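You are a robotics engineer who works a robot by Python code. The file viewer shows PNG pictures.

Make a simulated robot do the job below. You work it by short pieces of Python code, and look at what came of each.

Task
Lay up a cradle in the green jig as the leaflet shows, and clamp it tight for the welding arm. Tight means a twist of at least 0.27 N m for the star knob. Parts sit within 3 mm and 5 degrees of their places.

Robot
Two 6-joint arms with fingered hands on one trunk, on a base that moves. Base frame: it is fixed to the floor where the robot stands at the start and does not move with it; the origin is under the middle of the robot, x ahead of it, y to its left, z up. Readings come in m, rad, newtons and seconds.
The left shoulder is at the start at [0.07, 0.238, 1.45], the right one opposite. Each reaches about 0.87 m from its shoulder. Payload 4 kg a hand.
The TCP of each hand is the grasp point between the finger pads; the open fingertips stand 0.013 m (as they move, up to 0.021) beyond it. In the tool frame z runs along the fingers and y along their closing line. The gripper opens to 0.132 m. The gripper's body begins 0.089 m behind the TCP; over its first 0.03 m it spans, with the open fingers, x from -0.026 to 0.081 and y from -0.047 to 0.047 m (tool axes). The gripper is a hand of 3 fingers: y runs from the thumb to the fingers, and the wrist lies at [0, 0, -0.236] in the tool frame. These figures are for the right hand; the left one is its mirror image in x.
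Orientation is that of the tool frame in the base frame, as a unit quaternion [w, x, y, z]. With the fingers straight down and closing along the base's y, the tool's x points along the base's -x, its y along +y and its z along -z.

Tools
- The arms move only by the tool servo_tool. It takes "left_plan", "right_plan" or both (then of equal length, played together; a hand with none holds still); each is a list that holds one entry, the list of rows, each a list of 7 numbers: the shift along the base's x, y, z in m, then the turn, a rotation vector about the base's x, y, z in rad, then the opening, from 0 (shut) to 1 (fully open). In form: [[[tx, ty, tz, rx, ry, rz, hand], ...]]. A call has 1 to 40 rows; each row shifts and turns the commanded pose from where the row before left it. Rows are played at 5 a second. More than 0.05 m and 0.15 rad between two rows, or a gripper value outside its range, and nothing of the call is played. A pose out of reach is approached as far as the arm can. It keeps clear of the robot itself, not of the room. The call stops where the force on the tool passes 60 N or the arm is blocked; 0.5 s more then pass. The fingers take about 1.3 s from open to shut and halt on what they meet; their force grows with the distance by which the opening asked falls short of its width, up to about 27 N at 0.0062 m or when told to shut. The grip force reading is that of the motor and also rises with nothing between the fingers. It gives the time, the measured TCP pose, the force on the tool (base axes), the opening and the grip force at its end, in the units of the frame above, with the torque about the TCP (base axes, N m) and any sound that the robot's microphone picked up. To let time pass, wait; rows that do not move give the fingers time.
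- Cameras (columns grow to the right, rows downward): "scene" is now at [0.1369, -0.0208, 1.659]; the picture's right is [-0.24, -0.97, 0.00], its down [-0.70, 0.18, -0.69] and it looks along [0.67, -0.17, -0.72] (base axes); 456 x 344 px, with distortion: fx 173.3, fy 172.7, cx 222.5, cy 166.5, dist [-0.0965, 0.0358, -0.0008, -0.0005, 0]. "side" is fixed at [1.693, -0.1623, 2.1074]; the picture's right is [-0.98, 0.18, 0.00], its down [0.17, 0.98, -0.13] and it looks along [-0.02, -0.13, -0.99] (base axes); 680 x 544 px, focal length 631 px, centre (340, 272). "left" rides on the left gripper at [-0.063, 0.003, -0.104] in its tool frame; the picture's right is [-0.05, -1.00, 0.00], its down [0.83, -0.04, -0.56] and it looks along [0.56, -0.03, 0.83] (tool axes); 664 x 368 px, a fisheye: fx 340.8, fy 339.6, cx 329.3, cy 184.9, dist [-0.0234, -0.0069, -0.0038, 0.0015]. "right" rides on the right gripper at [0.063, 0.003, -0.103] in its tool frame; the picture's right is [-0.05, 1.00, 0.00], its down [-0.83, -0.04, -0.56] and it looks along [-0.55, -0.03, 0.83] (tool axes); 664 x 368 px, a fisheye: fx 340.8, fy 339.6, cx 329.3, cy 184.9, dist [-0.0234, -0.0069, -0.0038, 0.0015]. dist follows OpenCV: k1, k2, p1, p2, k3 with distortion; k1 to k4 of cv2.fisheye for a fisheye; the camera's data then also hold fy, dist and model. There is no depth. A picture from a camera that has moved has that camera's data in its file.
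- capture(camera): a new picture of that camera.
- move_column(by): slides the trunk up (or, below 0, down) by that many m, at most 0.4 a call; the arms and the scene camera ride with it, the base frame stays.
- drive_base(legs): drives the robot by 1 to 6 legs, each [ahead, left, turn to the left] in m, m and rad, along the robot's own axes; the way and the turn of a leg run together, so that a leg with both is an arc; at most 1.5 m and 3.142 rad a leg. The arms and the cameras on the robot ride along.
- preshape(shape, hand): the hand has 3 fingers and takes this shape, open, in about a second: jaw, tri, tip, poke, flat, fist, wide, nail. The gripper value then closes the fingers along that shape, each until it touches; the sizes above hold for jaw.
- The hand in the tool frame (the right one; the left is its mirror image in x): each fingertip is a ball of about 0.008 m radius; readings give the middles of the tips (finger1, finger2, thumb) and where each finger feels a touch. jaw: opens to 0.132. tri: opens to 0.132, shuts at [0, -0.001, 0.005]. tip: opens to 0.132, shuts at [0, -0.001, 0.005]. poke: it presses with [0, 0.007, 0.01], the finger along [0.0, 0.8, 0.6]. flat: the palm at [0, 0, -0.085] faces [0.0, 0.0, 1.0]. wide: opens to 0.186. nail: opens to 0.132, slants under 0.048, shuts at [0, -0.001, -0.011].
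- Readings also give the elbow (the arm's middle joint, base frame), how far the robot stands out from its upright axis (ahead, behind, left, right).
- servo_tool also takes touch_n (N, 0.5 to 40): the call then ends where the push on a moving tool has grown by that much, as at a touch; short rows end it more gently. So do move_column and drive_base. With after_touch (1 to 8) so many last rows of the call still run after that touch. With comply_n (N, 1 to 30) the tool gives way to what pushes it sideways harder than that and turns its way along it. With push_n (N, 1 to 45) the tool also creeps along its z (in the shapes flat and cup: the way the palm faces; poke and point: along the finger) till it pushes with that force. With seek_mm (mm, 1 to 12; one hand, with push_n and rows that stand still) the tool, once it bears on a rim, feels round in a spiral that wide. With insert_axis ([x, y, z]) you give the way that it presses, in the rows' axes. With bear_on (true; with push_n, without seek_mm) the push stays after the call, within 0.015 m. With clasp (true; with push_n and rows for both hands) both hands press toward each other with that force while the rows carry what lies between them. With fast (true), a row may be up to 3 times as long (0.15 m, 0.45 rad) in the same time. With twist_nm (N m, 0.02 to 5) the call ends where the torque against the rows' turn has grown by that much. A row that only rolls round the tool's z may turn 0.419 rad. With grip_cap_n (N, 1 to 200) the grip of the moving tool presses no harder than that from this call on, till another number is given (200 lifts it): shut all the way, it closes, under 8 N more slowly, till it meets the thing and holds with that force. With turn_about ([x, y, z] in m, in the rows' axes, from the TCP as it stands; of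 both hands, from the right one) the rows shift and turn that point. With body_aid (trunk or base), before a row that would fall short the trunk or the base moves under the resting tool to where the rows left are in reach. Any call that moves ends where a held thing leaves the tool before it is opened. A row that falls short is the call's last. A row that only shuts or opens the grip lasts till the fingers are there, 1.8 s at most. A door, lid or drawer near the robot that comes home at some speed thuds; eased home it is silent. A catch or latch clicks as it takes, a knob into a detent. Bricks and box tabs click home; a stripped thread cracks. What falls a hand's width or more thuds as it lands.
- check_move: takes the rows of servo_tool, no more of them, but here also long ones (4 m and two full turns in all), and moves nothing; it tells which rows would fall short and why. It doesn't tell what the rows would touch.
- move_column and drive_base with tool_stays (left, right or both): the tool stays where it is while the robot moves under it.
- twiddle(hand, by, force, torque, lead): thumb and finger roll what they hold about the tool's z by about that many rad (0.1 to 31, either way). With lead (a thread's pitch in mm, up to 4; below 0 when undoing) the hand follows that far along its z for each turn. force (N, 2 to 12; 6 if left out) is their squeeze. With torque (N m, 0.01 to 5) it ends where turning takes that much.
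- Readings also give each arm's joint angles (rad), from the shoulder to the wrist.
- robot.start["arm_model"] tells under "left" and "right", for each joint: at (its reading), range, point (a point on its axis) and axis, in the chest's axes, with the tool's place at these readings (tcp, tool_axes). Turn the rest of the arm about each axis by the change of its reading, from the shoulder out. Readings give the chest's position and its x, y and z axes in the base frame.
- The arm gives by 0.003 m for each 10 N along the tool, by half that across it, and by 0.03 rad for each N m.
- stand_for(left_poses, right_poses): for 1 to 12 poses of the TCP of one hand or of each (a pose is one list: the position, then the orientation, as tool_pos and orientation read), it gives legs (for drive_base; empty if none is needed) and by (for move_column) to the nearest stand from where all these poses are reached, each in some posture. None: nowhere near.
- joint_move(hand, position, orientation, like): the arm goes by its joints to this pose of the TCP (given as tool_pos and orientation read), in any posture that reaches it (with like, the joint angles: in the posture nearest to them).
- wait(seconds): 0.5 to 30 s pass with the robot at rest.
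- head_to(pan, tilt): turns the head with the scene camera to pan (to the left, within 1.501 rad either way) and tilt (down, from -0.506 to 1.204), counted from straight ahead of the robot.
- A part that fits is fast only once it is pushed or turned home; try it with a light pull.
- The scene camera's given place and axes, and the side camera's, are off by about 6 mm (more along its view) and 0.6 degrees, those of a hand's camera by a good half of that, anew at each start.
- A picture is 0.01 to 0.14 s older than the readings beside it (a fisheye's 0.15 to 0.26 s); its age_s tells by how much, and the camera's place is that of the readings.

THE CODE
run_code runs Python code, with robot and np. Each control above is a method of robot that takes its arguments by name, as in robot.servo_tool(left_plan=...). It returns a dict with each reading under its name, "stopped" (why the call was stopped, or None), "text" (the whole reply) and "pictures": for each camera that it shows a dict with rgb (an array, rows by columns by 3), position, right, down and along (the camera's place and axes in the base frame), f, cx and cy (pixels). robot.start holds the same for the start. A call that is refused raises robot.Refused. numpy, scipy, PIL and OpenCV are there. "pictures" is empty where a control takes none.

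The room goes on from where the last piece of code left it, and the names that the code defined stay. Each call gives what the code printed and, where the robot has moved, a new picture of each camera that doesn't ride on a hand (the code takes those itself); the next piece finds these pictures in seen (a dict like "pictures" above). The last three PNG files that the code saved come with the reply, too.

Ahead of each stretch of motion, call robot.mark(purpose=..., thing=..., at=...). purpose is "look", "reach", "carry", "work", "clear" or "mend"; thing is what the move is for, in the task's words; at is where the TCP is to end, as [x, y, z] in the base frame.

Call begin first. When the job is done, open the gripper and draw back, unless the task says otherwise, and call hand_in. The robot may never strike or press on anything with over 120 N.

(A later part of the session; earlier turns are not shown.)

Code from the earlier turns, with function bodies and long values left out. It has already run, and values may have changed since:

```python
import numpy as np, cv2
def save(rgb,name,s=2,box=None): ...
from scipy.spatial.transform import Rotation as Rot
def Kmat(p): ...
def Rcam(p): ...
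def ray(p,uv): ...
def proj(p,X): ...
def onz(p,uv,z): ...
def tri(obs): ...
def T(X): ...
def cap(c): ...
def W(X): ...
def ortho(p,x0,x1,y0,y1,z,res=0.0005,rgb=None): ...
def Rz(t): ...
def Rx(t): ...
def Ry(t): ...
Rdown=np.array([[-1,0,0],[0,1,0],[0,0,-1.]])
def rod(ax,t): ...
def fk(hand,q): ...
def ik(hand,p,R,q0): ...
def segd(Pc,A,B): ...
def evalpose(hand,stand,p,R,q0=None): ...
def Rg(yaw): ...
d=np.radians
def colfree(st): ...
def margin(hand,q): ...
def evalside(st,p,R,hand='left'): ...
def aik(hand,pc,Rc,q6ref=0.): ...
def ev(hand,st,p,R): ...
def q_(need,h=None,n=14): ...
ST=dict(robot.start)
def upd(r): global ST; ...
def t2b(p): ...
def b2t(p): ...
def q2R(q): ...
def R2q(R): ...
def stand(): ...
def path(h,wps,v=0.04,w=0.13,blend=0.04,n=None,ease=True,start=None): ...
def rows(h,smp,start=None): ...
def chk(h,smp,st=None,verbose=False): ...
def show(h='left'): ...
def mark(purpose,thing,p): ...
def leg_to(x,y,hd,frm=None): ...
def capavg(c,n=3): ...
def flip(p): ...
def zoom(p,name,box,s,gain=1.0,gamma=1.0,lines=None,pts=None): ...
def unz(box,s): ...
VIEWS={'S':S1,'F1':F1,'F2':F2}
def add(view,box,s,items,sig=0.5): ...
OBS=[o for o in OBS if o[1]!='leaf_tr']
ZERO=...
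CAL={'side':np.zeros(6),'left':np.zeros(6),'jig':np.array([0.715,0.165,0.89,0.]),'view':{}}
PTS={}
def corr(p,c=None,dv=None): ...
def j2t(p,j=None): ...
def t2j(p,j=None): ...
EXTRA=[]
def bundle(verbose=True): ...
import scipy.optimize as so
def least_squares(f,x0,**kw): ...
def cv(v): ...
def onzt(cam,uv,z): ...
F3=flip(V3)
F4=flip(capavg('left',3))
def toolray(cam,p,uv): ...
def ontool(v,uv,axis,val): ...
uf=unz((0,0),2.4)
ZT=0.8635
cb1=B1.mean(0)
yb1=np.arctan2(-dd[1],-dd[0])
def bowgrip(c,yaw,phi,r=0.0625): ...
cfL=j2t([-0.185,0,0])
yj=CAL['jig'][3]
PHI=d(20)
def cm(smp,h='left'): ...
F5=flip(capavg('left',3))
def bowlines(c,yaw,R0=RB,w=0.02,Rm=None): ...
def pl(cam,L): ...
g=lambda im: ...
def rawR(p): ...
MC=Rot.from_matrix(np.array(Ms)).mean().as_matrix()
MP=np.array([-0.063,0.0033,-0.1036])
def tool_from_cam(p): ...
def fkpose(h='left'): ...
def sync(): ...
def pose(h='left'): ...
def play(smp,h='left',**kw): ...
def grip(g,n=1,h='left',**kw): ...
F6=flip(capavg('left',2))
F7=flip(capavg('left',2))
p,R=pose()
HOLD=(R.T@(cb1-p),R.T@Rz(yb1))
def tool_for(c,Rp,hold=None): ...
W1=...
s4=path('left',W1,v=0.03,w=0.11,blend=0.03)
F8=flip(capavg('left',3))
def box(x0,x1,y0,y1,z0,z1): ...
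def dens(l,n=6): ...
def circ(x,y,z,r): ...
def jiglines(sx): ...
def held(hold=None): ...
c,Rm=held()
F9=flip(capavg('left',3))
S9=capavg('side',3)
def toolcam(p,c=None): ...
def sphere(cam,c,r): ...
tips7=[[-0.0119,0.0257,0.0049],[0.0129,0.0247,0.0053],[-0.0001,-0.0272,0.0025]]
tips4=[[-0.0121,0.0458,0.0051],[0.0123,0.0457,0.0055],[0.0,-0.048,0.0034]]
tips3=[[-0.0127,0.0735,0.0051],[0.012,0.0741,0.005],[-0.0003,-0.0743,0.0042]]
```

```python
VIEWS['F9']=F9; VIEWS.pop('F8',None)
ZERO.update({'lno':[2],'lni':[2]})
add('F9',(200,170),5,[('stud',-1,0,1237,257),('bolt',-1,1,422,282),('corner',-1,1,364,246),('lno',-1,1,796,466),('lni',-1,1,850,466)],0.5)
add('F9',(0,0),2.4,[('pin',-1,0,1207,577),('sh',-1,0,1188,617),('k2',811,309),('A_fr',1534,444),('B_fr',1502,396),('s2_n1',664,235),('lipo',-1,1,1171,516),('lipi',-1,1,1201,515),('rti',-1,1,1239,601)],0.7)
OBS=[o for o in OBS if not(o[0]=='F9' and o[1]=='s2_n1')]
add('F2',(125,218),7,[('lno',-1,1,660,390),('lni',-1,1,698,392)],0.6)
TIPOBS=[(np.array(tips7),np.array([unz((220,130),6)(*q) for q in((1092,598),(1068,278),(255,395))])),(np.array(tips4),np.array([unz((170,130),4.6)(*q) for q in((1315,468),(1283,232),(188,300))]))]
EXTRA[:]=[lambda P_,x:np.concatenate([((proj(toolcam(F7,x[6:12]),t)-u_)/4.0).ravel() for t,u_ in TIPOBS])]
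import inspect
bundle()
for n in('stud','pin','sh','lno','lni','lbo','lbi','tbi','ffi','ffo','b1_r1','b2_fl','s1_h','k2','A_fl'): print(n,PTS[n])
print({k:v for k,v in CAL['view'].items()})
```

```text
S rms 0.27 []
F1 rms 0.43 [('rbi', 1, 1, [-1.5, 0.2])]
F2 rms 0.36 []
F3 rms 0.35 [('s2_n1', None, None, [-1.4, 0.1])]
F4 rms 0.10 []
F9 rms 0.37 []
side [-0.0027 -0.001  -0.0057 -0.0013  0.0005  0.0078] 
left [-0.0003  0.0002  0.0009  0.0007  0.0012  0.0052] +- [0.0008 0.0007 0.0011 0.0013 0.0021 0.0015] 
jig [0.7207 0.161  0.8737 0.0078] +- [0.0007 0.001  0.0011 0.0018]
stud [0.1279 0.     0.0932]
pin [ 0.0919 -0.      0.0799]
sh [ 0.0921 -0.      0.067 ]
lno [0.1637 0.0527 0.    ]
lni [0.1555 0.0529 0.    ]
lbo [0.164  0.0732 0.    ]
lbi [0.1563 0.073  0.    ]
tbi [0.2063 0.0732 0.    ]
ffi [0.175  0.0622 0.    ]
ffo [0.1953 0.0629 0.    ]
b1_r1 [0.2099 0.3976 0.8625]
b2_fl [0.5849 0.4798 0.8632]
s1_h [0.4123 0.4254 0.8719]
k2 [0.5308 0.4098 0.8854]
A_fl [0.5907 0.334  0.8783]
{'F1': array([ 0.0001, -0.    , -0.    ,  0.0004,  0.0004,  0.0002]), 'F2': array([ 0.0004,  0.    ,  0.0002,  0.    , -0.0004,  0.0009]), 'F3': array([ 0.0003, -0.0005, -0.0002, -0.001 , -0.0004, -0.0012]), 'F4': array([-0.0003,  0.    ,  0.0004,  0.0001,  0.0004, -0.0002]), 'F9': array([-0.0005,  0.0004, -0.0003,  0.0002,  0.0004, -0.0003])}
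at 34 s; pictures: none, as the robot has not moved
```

```python
def cdist(curve,pts):
    A=curve[:-1];B=curve[1:];D=B-A; out=[]
    for q in pts:
        t=np.clip(((q-A)*D).sum(1)/np.maximum((D*D).sum(1),1e-12),0,1); E=q-A-t[:,None]*D; i=np.argmin((E*E).sum(1))
        nrm=np.array([-D[i,1],D[i,0]])/max(np.linalg.norm(D[i]),1e-9); out.append(np.sign(E[i]@nrm)*np.linalg.norm(E[i]))
    return np.array(out)
def arc(c,Rm,side,R0,w,t0=0,t1=np.pi):
    t=np.linspace(t0,t1,60); return np.c_[R0*np.cos(t),np.full(60,side*w),R0*np.sin(t)]@Rm.T+c
uA=unz((200,170),5); uS=unz((280,150),9)
cam9=cv('F9'); Sc=cv('S'); RbL=Rz(yj-np.pi/2)   # bow x -> table -y (near), bow y -> table +x
oL=np.array([uA(*q) for q in[(440,988),(395,820),(372,640),(369,550),(378,430),(400,355)]]); oR=np.array([uA(*q) for q in[(738,400),(745,520),(765,660),(795,810),(845,980)]])
sI=np.array([uS(*q) for q in[(500,300),(468,390),(420,500),(380,565),(335,640),(280,705)]]); sO=np.array([uS(*q) for q in[(655,370),(640,450),(610,540),(560,635),(500,730),(440,800)]])
RB=0.067
def f(x):
    c=x[:3];Rm=Rot.from_rotvec(x[3:6]).as_matrix()@RbL
    r=[cdist(proj(cam9,t2b(arc(c,Rm,-1,RB,0.02,0,2.2))),oL)/0.7,cdist(proj(cam9,t2b(arc(c,Rm,1,RB,0.02,0,2.2))),oR)/0.7,cdist(proj(Sc,t2b(arc(c,Rm,1,RB,0.02))),sI)/0.5,cdist(proj(Sc,t2b(arc(c,Rm,-1,RB,0.02))),sO)/0.5]
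    r.append((proj(Sc,t2b(c+Rm@[-RB,0.02,0]))[0]-uS(232,740))/0.7); r.append((proj(Sc,t2b(c+Rm@[RB,0.02,0]))[0]-uS(520,205))/0.7)
    # silhouette
    t=np.linspace(1.2,2.9,80); 
    for side,q in((-0.5,(500,256)),(0.2,(580,233))):
        r.append([(proj(cam9,t2b(arc(c,Rm,side,RB,0.02)))[:,1].min()-uA(*q)[1])/1.5])
    return np.concatenate(r)
cfL=j2t([-0.185,0,0]); cfR=j2t([0.185,0,0]); yj=CAL['jig'][3]
s=so.least_squares(f,np.r_[cfL+[0.005,0,0.005],0,-0.25,0]); x=s.x; print(t2j(x[:3]),np.degrees(x[3:]),s.fun.round(1))
cB=x[:3];RB1=Rot.from_rotvec(x[3:6]).as_matrix()@RbL
print('feet corners (jig)',t2j(np.array([[sx*RB,sy*0.02,0] for sx in(1,-1) for sy in(-1,1)])@RB1.T+cB))
zoom(F9,'a.png',(200,170,480,368),5,lines=pl(cam9,bowlines(cB,0,RB,Rm=RB1)+jiglines(-1)))
zoom(S9,'b.png',(280,150,390,275),9,1.2,0.9,lines=pl(Sc,bowlines(cB,0,RB,Rm=RB1)))
```

```text
[-0.1695 -0.0003  0.0075] [-22.6103 -21.4991  -2.587 ] [ 1.7  1.9  1.3  0.5 -1.  -1.1 -0.2 -1.  -1.  -0.8  0.6 -1.3 -0.1  0.2  1.4  1.3  2.2  0.9 -0.1 -0.8 -0.1  0.   0.1 -4.4 -0.5 -4.   0.4 -0.1 -0.6]
feet corners (jig) [[-0.1959 -0.0626  0.0251]
 [-0.1586 -0.0614  0.0396]
 [-0.1805  0.0609 -0.0245]
 [-0.1432  0.0621 -0.01  ]]
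at 34 s; pictures: a.png, b.png
```

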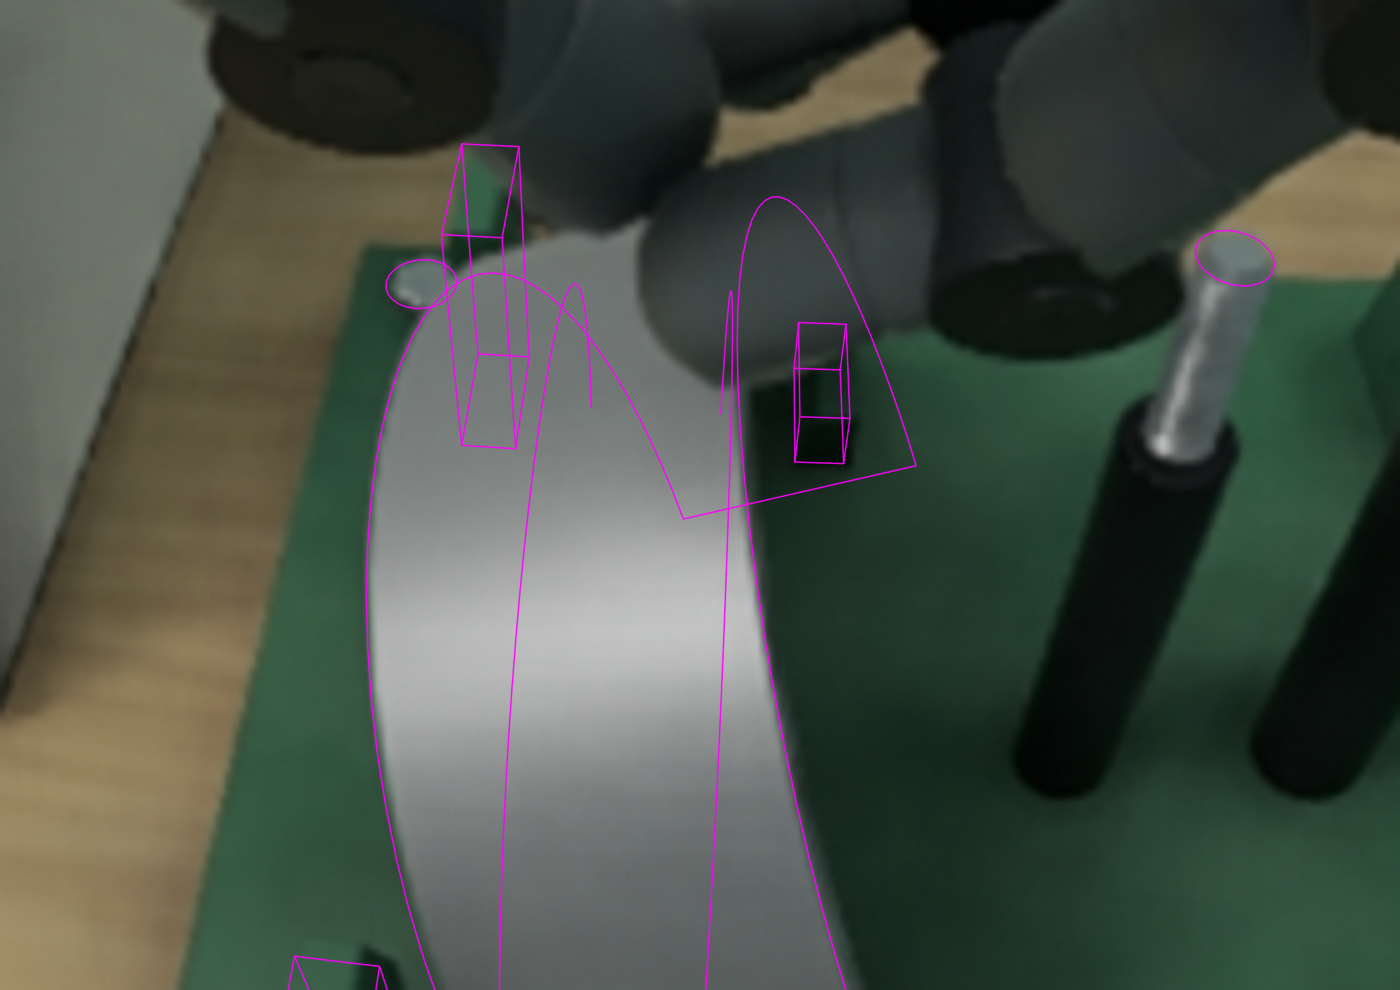

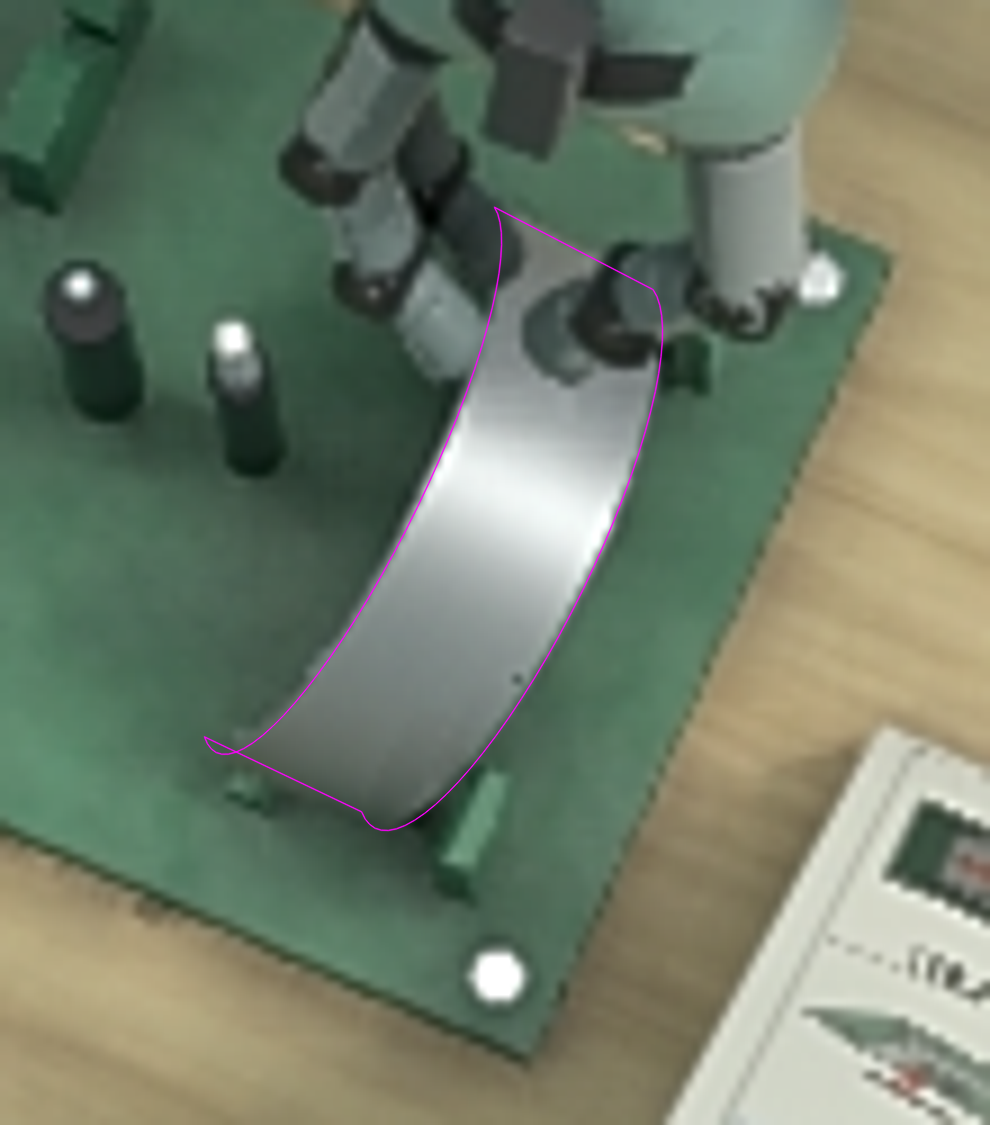

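```python
def refine_edge(p,uv,n,k=2.5):
    """subpixel edge along direction n"""
    from scipy.ndimage import map_coordinates
    n=np.array(n,float)/np.linalg.norm(n); tg=np.array([-n[1],n[0]]); s=np.arange(-k-1.5,k+1.51,0.25)
    pr=np.mean([[map_coordinates(p['rgb'][...,ch].astype(float),[(uv+s[:,None]*n+o*tg)[:,1],(uv+s[:,None]*n+o*tg)[:,0]],order=3,mode='nearest') for ch in range(3)] for o in(-1,0,1)],0)
    g=np.linalg.norm(np.gradient(pr,axis=1),axis=0); m=np.abs(s)<=k; i=np.argmax(g*m); w=np.clip(g-0.5*g[i],0,None)*(np.abs(s-s[i])<1.5)
    return uv+n*(w@s/w.sum())
u7=unz((220,130),6); tc=toolcam(F7)
eL=np.array([refine_edge(F7,np.array(u7(*q)),(1,0)) for q in[(400,150),(375,235),(318,560),(305,680),(292,880)]]+[refine_edge(F7,np.array(uf(*q)),(1,0)) for q in[(643,740),(647,820)]])
eR=np.array([refine_edge(F7,np.array(u7(*q)),(1,0)) for q in[(972,110),(982,160),(1000,440),(997,760),(994,880)]]+[refine_edge(F7,np.array(uf(*q)),(1,0)) for q in[(916,740),(907,820)]])
eT=np.array([refine_edge(F7,np.array(u7(*q)),(0,1)) for q in[(520,27),(880,43)]])
def fit_held_bow(Fv,eL,eR,eT,R0=0.067,w=0.02,hold=None):
    tc=toolcam(Fv); hp,hR=hold or HOLD
    def f(x):
        c=hp+x[:3]; Rm=Rot.from_rotvec([x[3],0,x[4]]).as_matrix()@hR
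        r=[cdist(proj(tc,arc(c,Rm,-1,R0,w,0,2.0)),eL),cdist(proj(tc,arc(c,Rm,1,R0,w,0,2.0)),eR)]
        tops=np.array([(lambda a_:a_[np.argmin(a_[:,1])])(proj(tc,arc(c,Rm,sd,R0,w,1.5,2.8))) for sd in(-1,1)])
        r.append(cdist(tops,eT)); r.append(x[3:5]/0.1)
        return np.concatenate(r)
    s=so.least_squares(f,np.zeros(5),x_scale=0.001); x=s.x
    c=hp+x[:3]; Rm=Rot.from_rotvec([x[3],0,x[4]]).as_matrix()@hR
    print('centre in tool',c,'roll/yaw deg',np.degrees(x[3:5]),'surface z at x=0: %.4f'%(c[2]-np.sqrt(R0**2-c[0]**2)),'res',s.fun.round(1))
    return c,Rm
for R0 in(0.066,0.067): fit_held_bow(F7,eL,eR,eT,R0)
u3=unz((20,225),6); zoom(F3,'a.png',(150,225,265,300),13,1.2,0.9)
```

```text
centre in tool [0.0003 0.0001 0.068 ] roll/yaw deg [-0.9627  0.7275] surface z at x=0: 0.0020 res [ 0.7  0.3  0.  -0.2 -0.   0.1 -0.5 -0.4 -0.2 -0.3 -0.1  0.2 -0.1  0.6 -0.3 -0.2 -0.2  0.1]
centre in tool [0.0001 0.0002 0.0692] roll/yaw deg [-1.0748  0.7239] surface z at x=0: 0.0022 res [ 0.5  0.2 -0.  -0.2 -0.   0.1 -0.3 -0.3 -0.1 -0.2 -0.1  0.2 -0.2  0.4 -0.3 -0.  -0.2  0.1]
at 34 s; pictures: a.png
```

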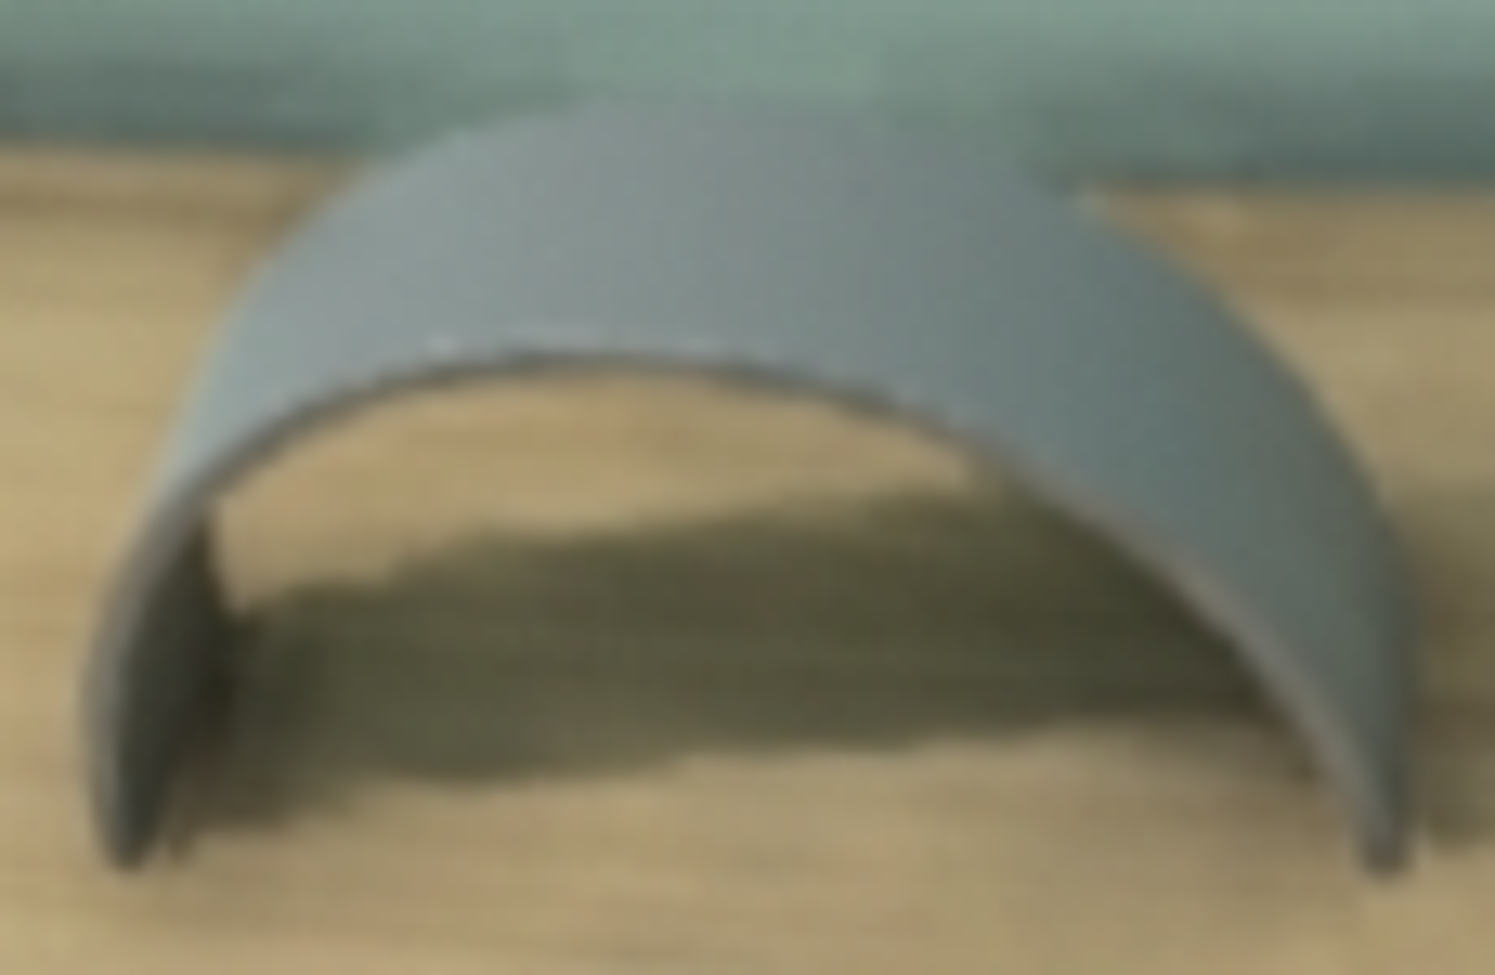

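```python
ZT=0.8625
axB=RB1[:,1]; xB=np.cross(axB,[0,0,1.]); xB/=np.linalg.norm(xB); RB1=np.c_[xB,axB,np.cross(xB,axB)]; print(RB1)
RGB=Rdown@Ry(PHI)@Rx(d(-2))   # tool axes in the bow's frame
def bowgrip2(c,Rm,r=0.0677):
    R=Rm@RGB; return np.array(c)-r*(Rm@Rdown@Ry(PHI))[:,2],R
pg,Rgp=bowgrip2(cB,RB1); sync()
s5=path('left',[(pg-0.035*Rgp[:,2]+[0.003,0,0.004],Rgp,0.5),(pg-0.004*Rgp[:,2],Rgp,0.47)],v=0.012,w=0.07,blend=0.012)
chk('left',s5,verbose=True); cm(s5)
```

```text
[[ 0.0395  0.9313 -0.3622]
 [-0.9992  0.0368 -0.0143]
 [ 0.      0.3625  0.932 ]]
[0.538 0.135 0.997] mg 0.23 cl 0.131 [-0.58 -0.02  0.    2.28 -0.31 -1.5  -0.52]
[0.535 0.134 0.994] mg 0.22 cl 0.127 [-0.63  0.02  0.    2.3  -0.26 -1.42 -0.47]
[0.532 0.131 0.99 ] mg 0.21 cl 0.123 [-0.69  0.06  0.    2.3  -0.21 -1.33 -0.4 ]
[0.529 0.129 0.986] mg 0.21 cl 0.119 [-0.75  0.11  0.    2.31 -0.17 -1.22 -0.34]
[0.526 0.127 0.982] mg 0.21 cl 0.115 [-0.8   0.16  0.    2.3  -0.14 -1.11 -0.27]
[0.522 0.125 0.978] mg 0.22 cl 0.111 [-0.85  0.2   0.    2.29 -0.13 -1.   -0.2 ]
[0.521 0.125 0.972] mg 0.25 cl 0.106 [-0.89  0.23  0.    2.26 -0.12 -0.89 -0.15]
[0.522 0.127 0.964] mg 0.28 cl 0.101 [-0.87  0.22  0.    2.23 -0.12 -0.87 -0.15]
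[0.525 0.13  0.954] mg 0.30 cl 0.094 [-0.85  0.22  0.    2.19 -0.11 -0.85 -0.16]
[0.527 0.133 0.947] mg 0.32 cl 0.090 [-0.83  0.22  0.    2.16 -0.11 -0.84 -0.16]
[0.528 0.134 0.944] mg 0.33 cl 0.088 [-0.82  0.22  0.    2.15 -0.11 -0.84 -0.16]
left rows 11 min margin 0.21 min leaflet clearance 0.088 q6 -0.52 -0.15 max dq 0.12
every row is in reach
at 34 s; pictures: scene, side
```

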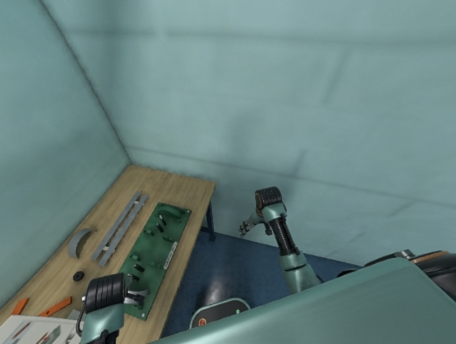

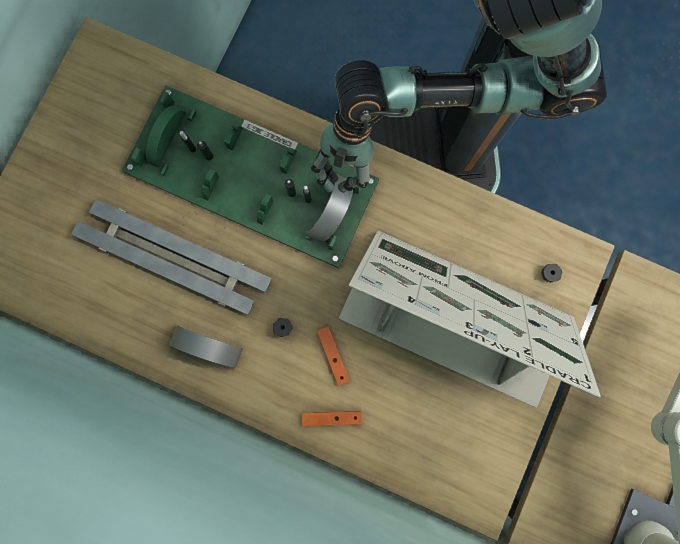

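```python
mark('mend','first bow',pg); play(s5)
def auto_bow(Fv,hold,k=6,R0=0.067,w=0.02,name='a.png',skip=(150,258)):
    tc=toolcam(Fv); hp,hR=hold
    for kk in(k,2.5):
        E=[]
        for sd in(-1,1):
            cu=proj(tc,arc(hp,hR,sd,R0,w,0.3,1.9)); sel=[q for q in cu[::2] if q[1]<362 and not(skip[0]<q[1]<skip[1]) and q[1]>cu[:,1].min()+8]
            E.append(np.array([refine_edge(Fv,q,(1,0),kk) for q in sel]))
        tops=np.array([(lambda a_:a_[np.argmin(a_[:,1])])(proj(tc,arc(hp,hR,sd,R0,w,1.5,2.8))) for sd in(-0.6,0,0.6)])
        eT=np.array([refine_edge(Fv,q,(0,1),kk) for q in tops])
        def f(x):
            c=hp+x[:3]; Rm=Rot.from_rotvec([x[3],0,x[4]]).as_matrix()@hR
            r=[cdist(proj(tc,arc(c,Rm,-1,R0,w,0,2.0)),E[0]),cdist(proj(tc,arc(c,Rm,1,R0,w,0,2.0)),E[1])]
            tp=np.array([(lambda a_:a_[np.argmin(a_[:,1])])(proj(tc,arc(c,Rm,sd,R0,w,1.5,2.8))) for sd in(-1,1)])
            return np.concatenate(r+[cdist(tp,eT),x[3:5]/0.05,x[:3]/0.01])
        s=so.least_squares(f,np.zeros(5),x_scale=[.001]*3+[.01]*2,loss='soft_l1',f_scale=0.5); x=s.x
        hp=hp+x[:3]; hR=Rot.from_rotvec([x[3],0,x[4]]).as_matrix()@hR
    print('centre in tool',hp,'axis',hR[:,1],'surface z %.4f'%(hp[2]-np.sqrt(R0**2-hp[0]**2)),'rms',np.sqrt((s.fun**2).mean()).round(2))
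    zoom(Fv,name,(130,90,530,368),3.8,1.2,0.9,lines=[proj(tc,l) for l in bowlines(hp,0,R0,Rm=hR)],pts=np.concatenate(E+[eT]))
    return hp,hR
def intool(c,Rm): p,R=pose(); return R.T@(c-p),R.T@Rm
F10=flip(capavg('left',3)); h0=intool(cB,RB1); print(h0[0],h0[1][:,1]); h1=auto_bow(F10,h0)
```

```text
t 36.9 stop: None | p [0.5279 0.1348 0.9444] rpy [ 24.23  18.58 -80.28] F [-0.0868  0.3041 -0.2   ] T [-0.0334  0.0135 -0.04  ] gap 0.0621 grip 0.1 zc 1.4893
   err to aim mm [0.3 0.9 0.5] deg [-0.05  0.24  0.02] | reading-cam [-1.3 -0.8 -0.6]
[-0.0009 -0.0025  0.0717] [0.0008 0.9995 0.0308]
centre in tool [ 0.0012 -0.0001  0.0717] axis [-0.002   1.      0.0086] surface z 0.0047 rms 0.25
at 37 s; pictures: scene, side, a.png
```

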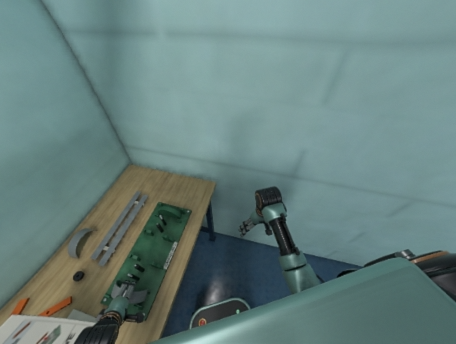

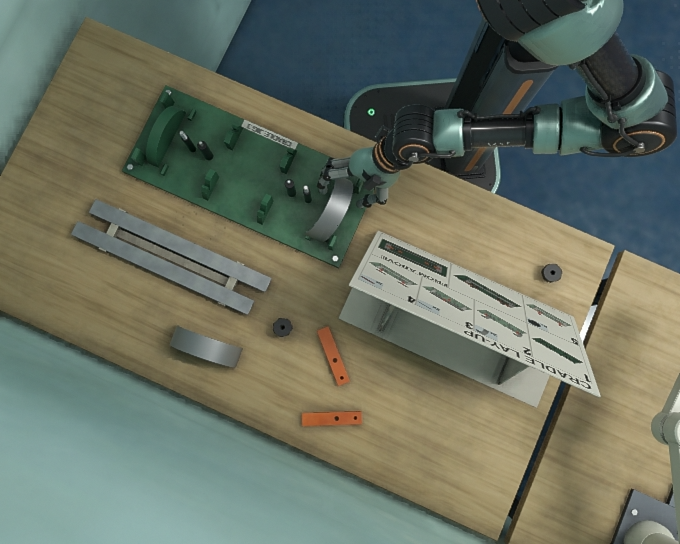

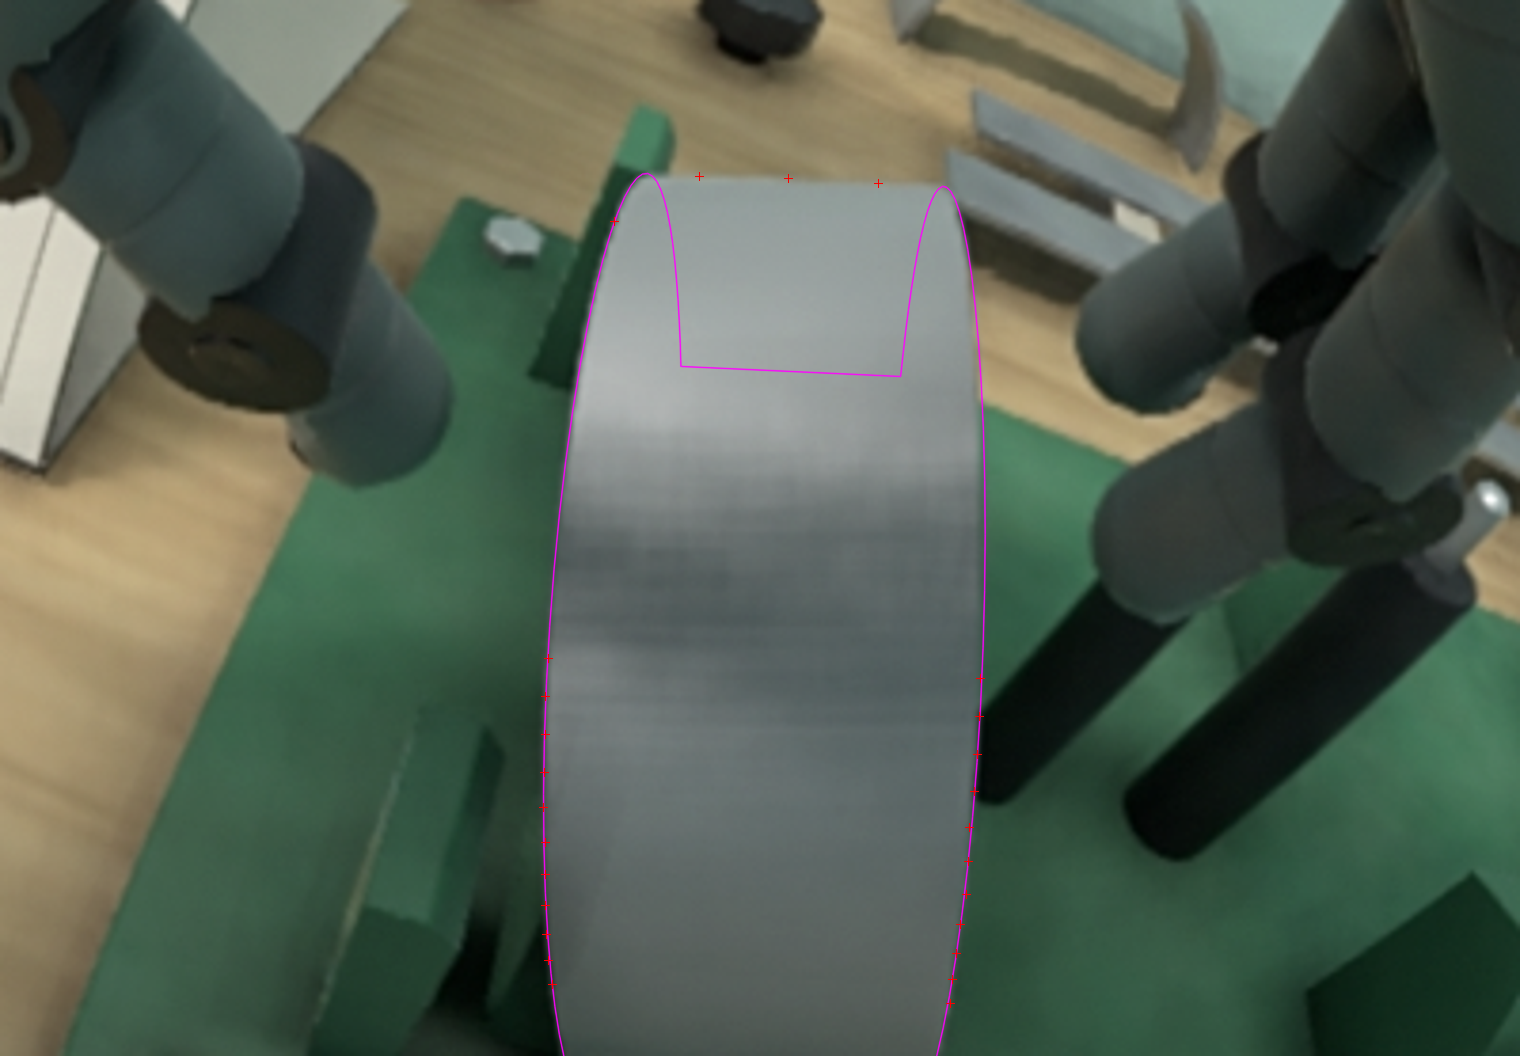

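```python
p,R=pose(); cB=p+R@h1[0]
play(path('left',[(p+R@[0.001,0,0.004],R,0.38)],n=2))
grip(0.0,grip_cap_n=18)
F11=flip(capavg('left',3)); h2=auto_bow(F11,(h1[0]-[0.001,0,0.004],h1[1]))
```

```text
t 38.2 stop: None | p [0.5279 0.1385 0.941 ] rpy [ 24.29  18.77 -80.15] F [-0.3125  0.6343  0.    ] T [ 0.    0.   -0.02] gap 0.0493 grip 0.1 zc 1.4893
   err to aim mm [-1.3  1.3 -0.3] deg [ 0.19 -0.02  0.11] | reading-cam [ 1.6 -1.8 -0.4]
t 39.6 stop: None | p [0.5289 0.1383 0.9383] rpy [ 24.3   18.66 -80.25] F [0.6697 2.0326 0.8   ] T [ 0.0282 -0.0413 -0.02  ] gap 0.0346 grip 17.4 zc 1.4892
   tips [[-0.0121, 0.0248, 0.0064], [0.0116, 0.0258, 0.0044], [-0.0001, -0.0258, 0.0036]]
    ['left_touch: [[-0.0115, 0.02, 0.0036], [0.012, 0.0203, 0.0052], [-0.0003, -0.0202, 0.0025]]']
centre in tool [-0.0006 -0.0016  0.0649] axis [-0.0109  0.9996  0.0259] surface z -0.0021 rms 0.32
at 40 s; pictures: scene, side, a.png
```

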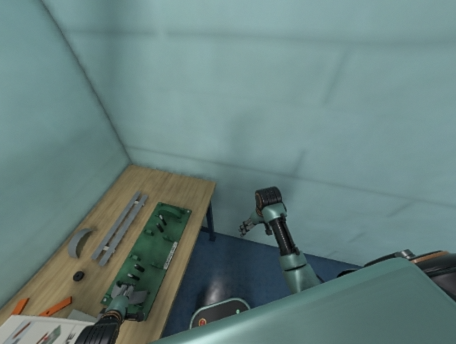

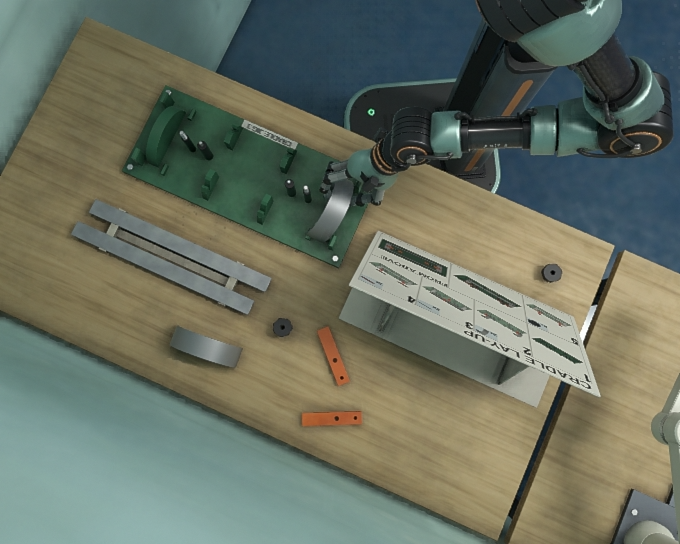

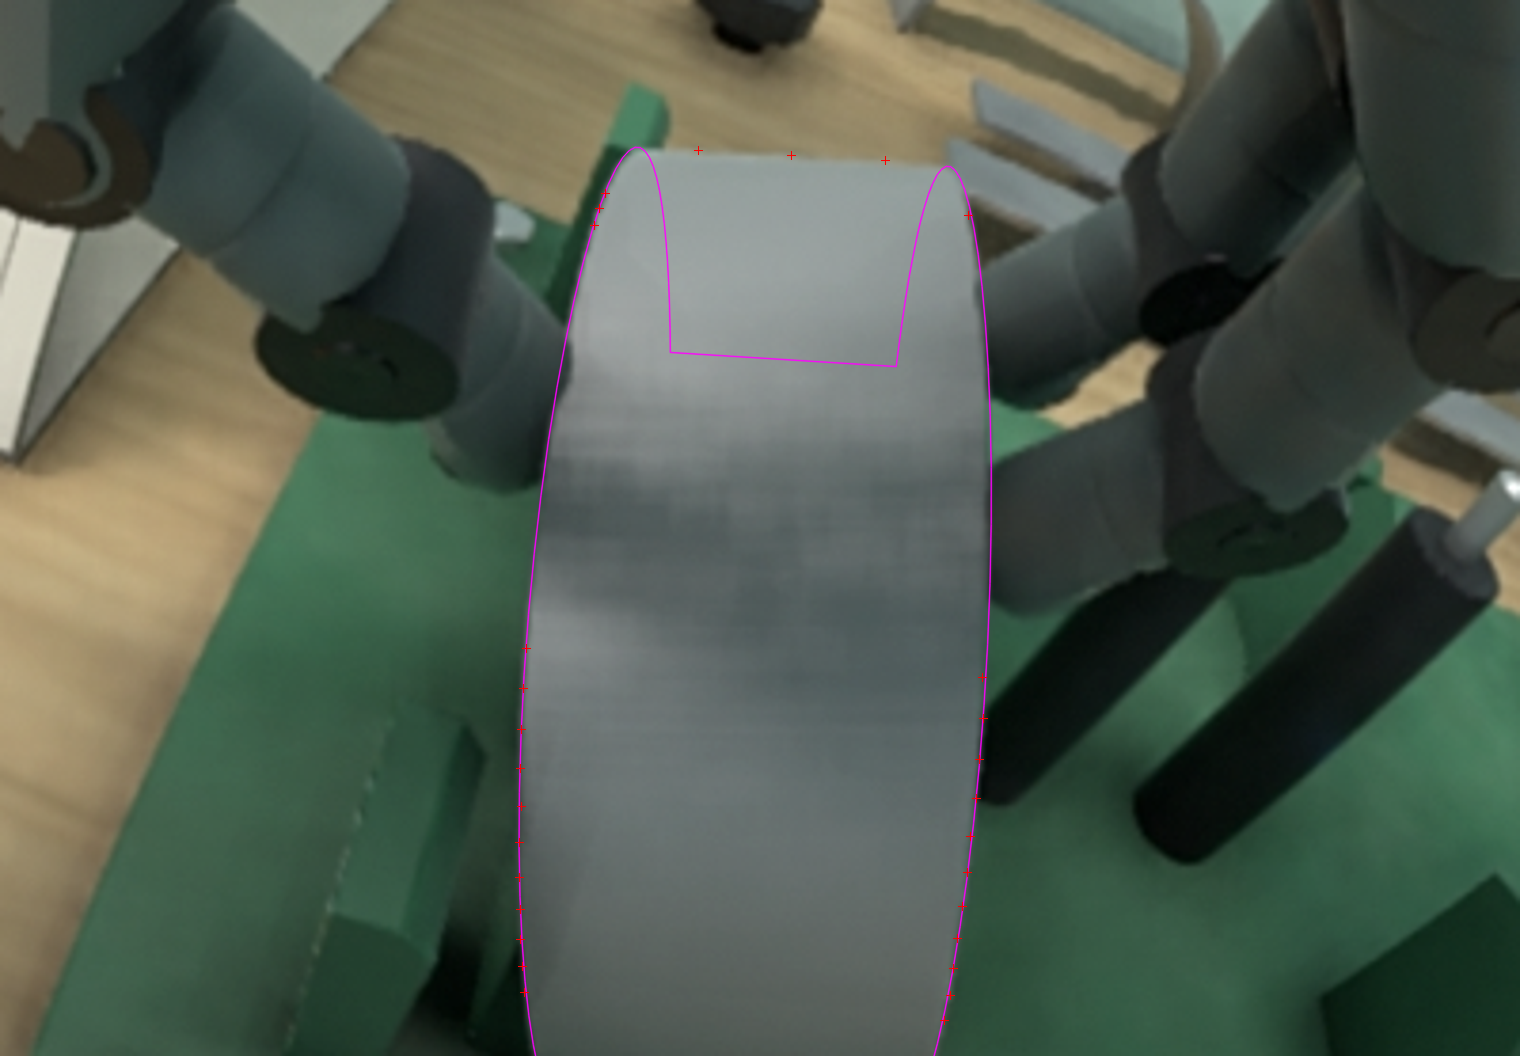

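```python
for Fv in(F5,F6):
    p_,R_=tool_from_cam(Fv); h=(R_.T@(np.r_[cb1[:2],ZT]-p_),R_.T@Rz(yb1)); print('expected',h[0],h[1][:,1]); auto_bow(Fv,h,name='b.png',skip=(0,0))
p,R=pose(); HOLD=h2; c,Rm=held(); print('now',t2j(c),Rm)
RbL=Rz(yj-np.pi/2)
W2=[tool_for(c+[0,0,0.009],Rm),tool_for(cfL+[0,0,0.019],RbL)]
s6=path('left',W2,v=0.008,w=0.07,blend=0.004); chk('left',s6); cm(s6)
```

```text
expected [0.0029 0.003  0.0883] [ 0.0006  1.     -0.0024]
centre in tool [0.0036 0.0028 0.0913] axis [-0.0159  0.9997 -0.0182] surface z 0.0244 rms 0.35
expected [ 0.0007 -0.0007  0.0687] [-0.0022  1.      0.0011]
centre in tool [0.     0.0005 0.0695] axis [-0.0158  0.9997 -0.016 ] surface z 0.0025 rms 0.31
now [-0.17    0.0012  0.0077] [[ 0.0279  0.9312 -0.3635]
 [-0.9996  0.0237 -0.016 ]
 [-0.0063  0.3638  0.9315]]
left rows 9 min margin 0.34 min leaflet clearance 0.084 q6 -0.47 -0.15 max dq 0.1
every row is in reach
at 40 s; pictures: scene, side, b.png
```

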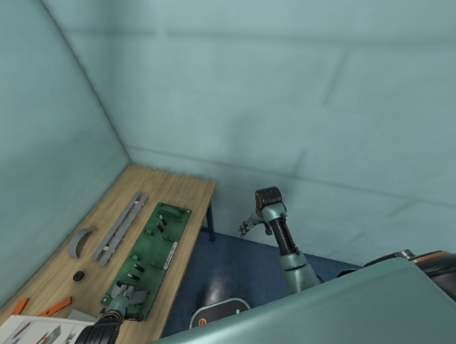

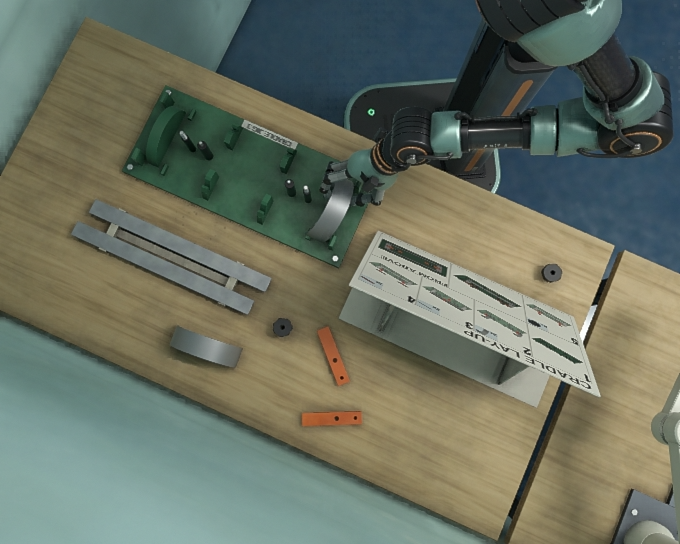

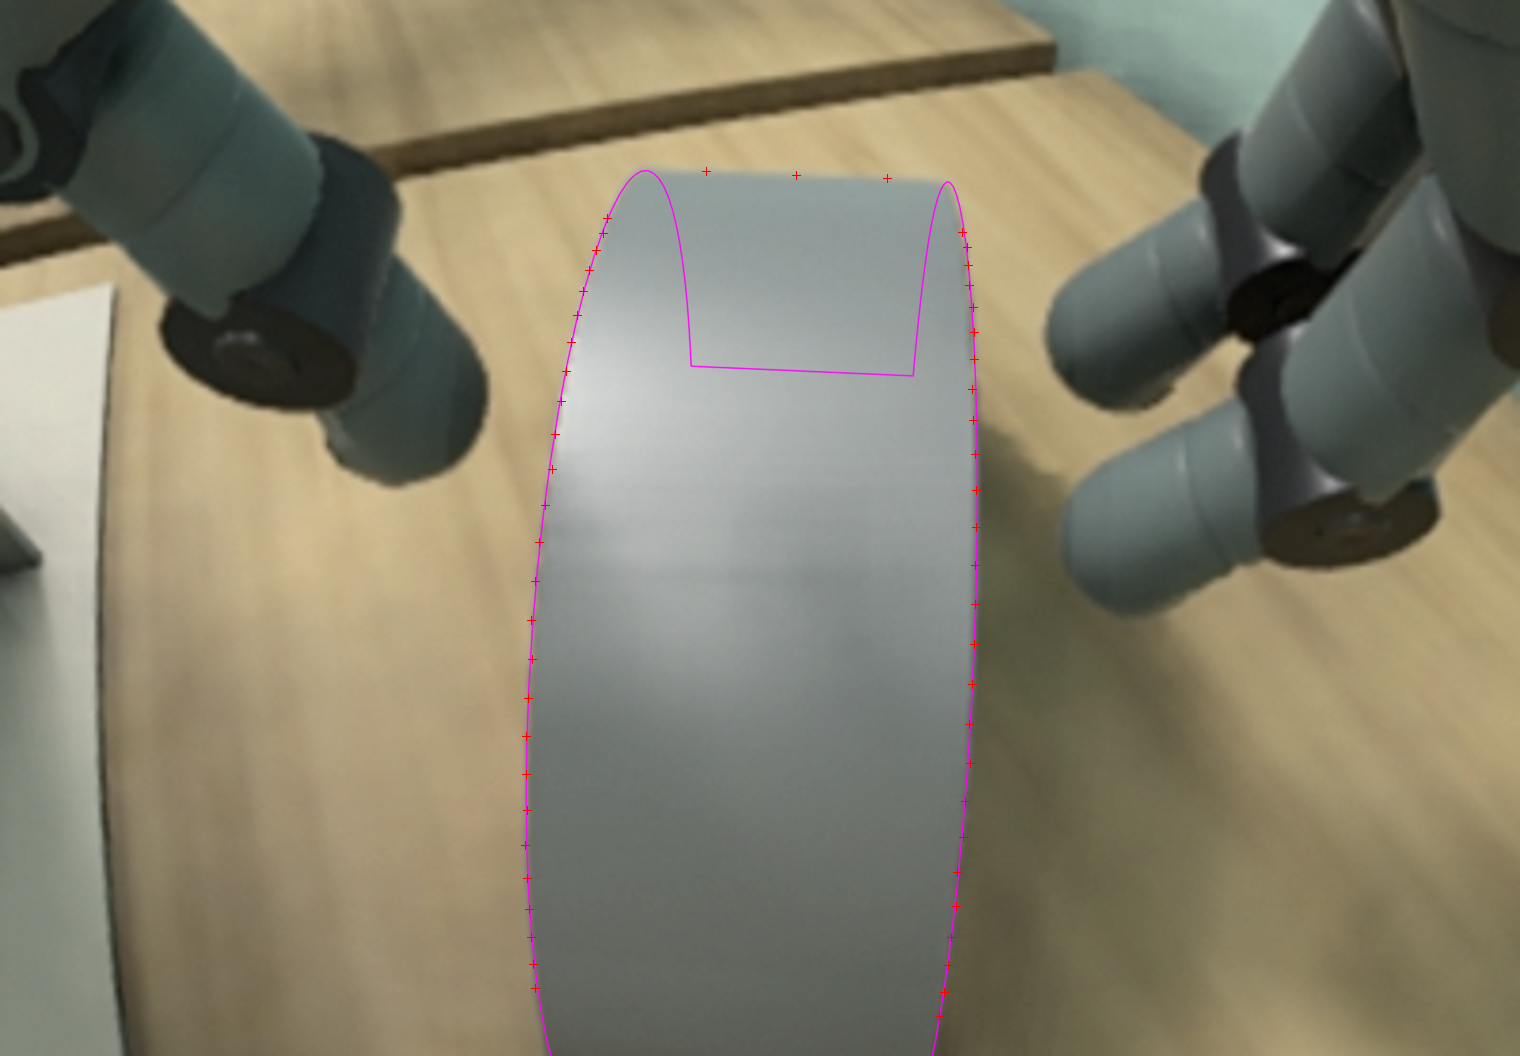

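```python
def unbias(h):
    hp,hR=h; dR=Rot.from_rotvec([0.017,0,-0.015]).as_matrix(); piv=np.array([-0.015,0,0.002])
    return piv+dR@(hp-piv),dR@hR
HOLD=unbias(h2); print(HOLD); c,Rm=held(); print('now',t2j(c),Rm)
W2=[tool_for(c+[0,0,0.009],Rm),tool_for(cfL+[0,0,0.019],RbL)]
s6=path('left',W2,v=0.008,w=0.07,blend=0.004)
mark('mend','first bow',tool_for(cfL,RbL)[0]); play(s6); print(ST['left_touch'])
F12=flip(capavg('left',3)); h3=unbias(auto_bow(F12,h2)); HOLD=h3; c,Rm=held(); print('now',t2j(c),Rm)
S12=capavg('side',3)
zoom(F12,'b.png',(0,0,664,368),2.4,1.3,0.85,lines=pl(corr(F12),jiglines(-1)))
zoom(S12,'c.png',(280,150,390,275),9,1.2,0.9,lines=pl(Sc,bowlines(c,0,RB,Rm=Rm)))
```

```text
(array([-0.0007, -0.0028,  0.0649]), array([[-0.9397,  0.0041,  0.342 ],
       [ 0.0185,  0.9991,  0.0389],
       [-0.3415,  0.0429, -0.9389]]))
now [-0.1712  0.0011  0.0073] [[ 0.0462  0.9343 -0.3534]
 [-0.9989  0.0437 -0.0151]
 [ 0.0014  0.3537  0.9354]]
t 41.8 stop: None | p [0.5365 0.1361 0.9569] rpy [  2.49  20.11 -89.6 ] F [-0.0345  0.5821 -2.1   ] T [-0.0334  0.0135  0.    ] gap 0.0165 grip 17.5 zc 1.4892
   err to aim mm [ 0.5 -1.9  3. ] deg [ 0.12 -0.11  0.16] | reading-cam [-0.9  0.4 -1.2]
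    ['left_touch: [[-0.0122, 0.0235, -0.014], [0.012, 0.0242, -0.0123], [-0.0002, -0.0166, -0.0166]]']
[[-0.0122, 0.0235, -0.014], [0.012, 0.0242, -0.0123], [-0.0002, -0.0166, -0.0166]]
centre in tool [-0.0016 -0.0058  0.0674] axis [0.0408 0.9958 0.0819] surface z 0.0004 rms 1.06
now [-0.1886 -0.0018  0.0193] [[ 0.0783  0.9964  0.033 ]
 [-0.9969  0.0783  0.0016]
 [-0.001  -0.0331  0.9995]]
at 42 s; pictures: scene, side, a.png, b.png, c.png
```

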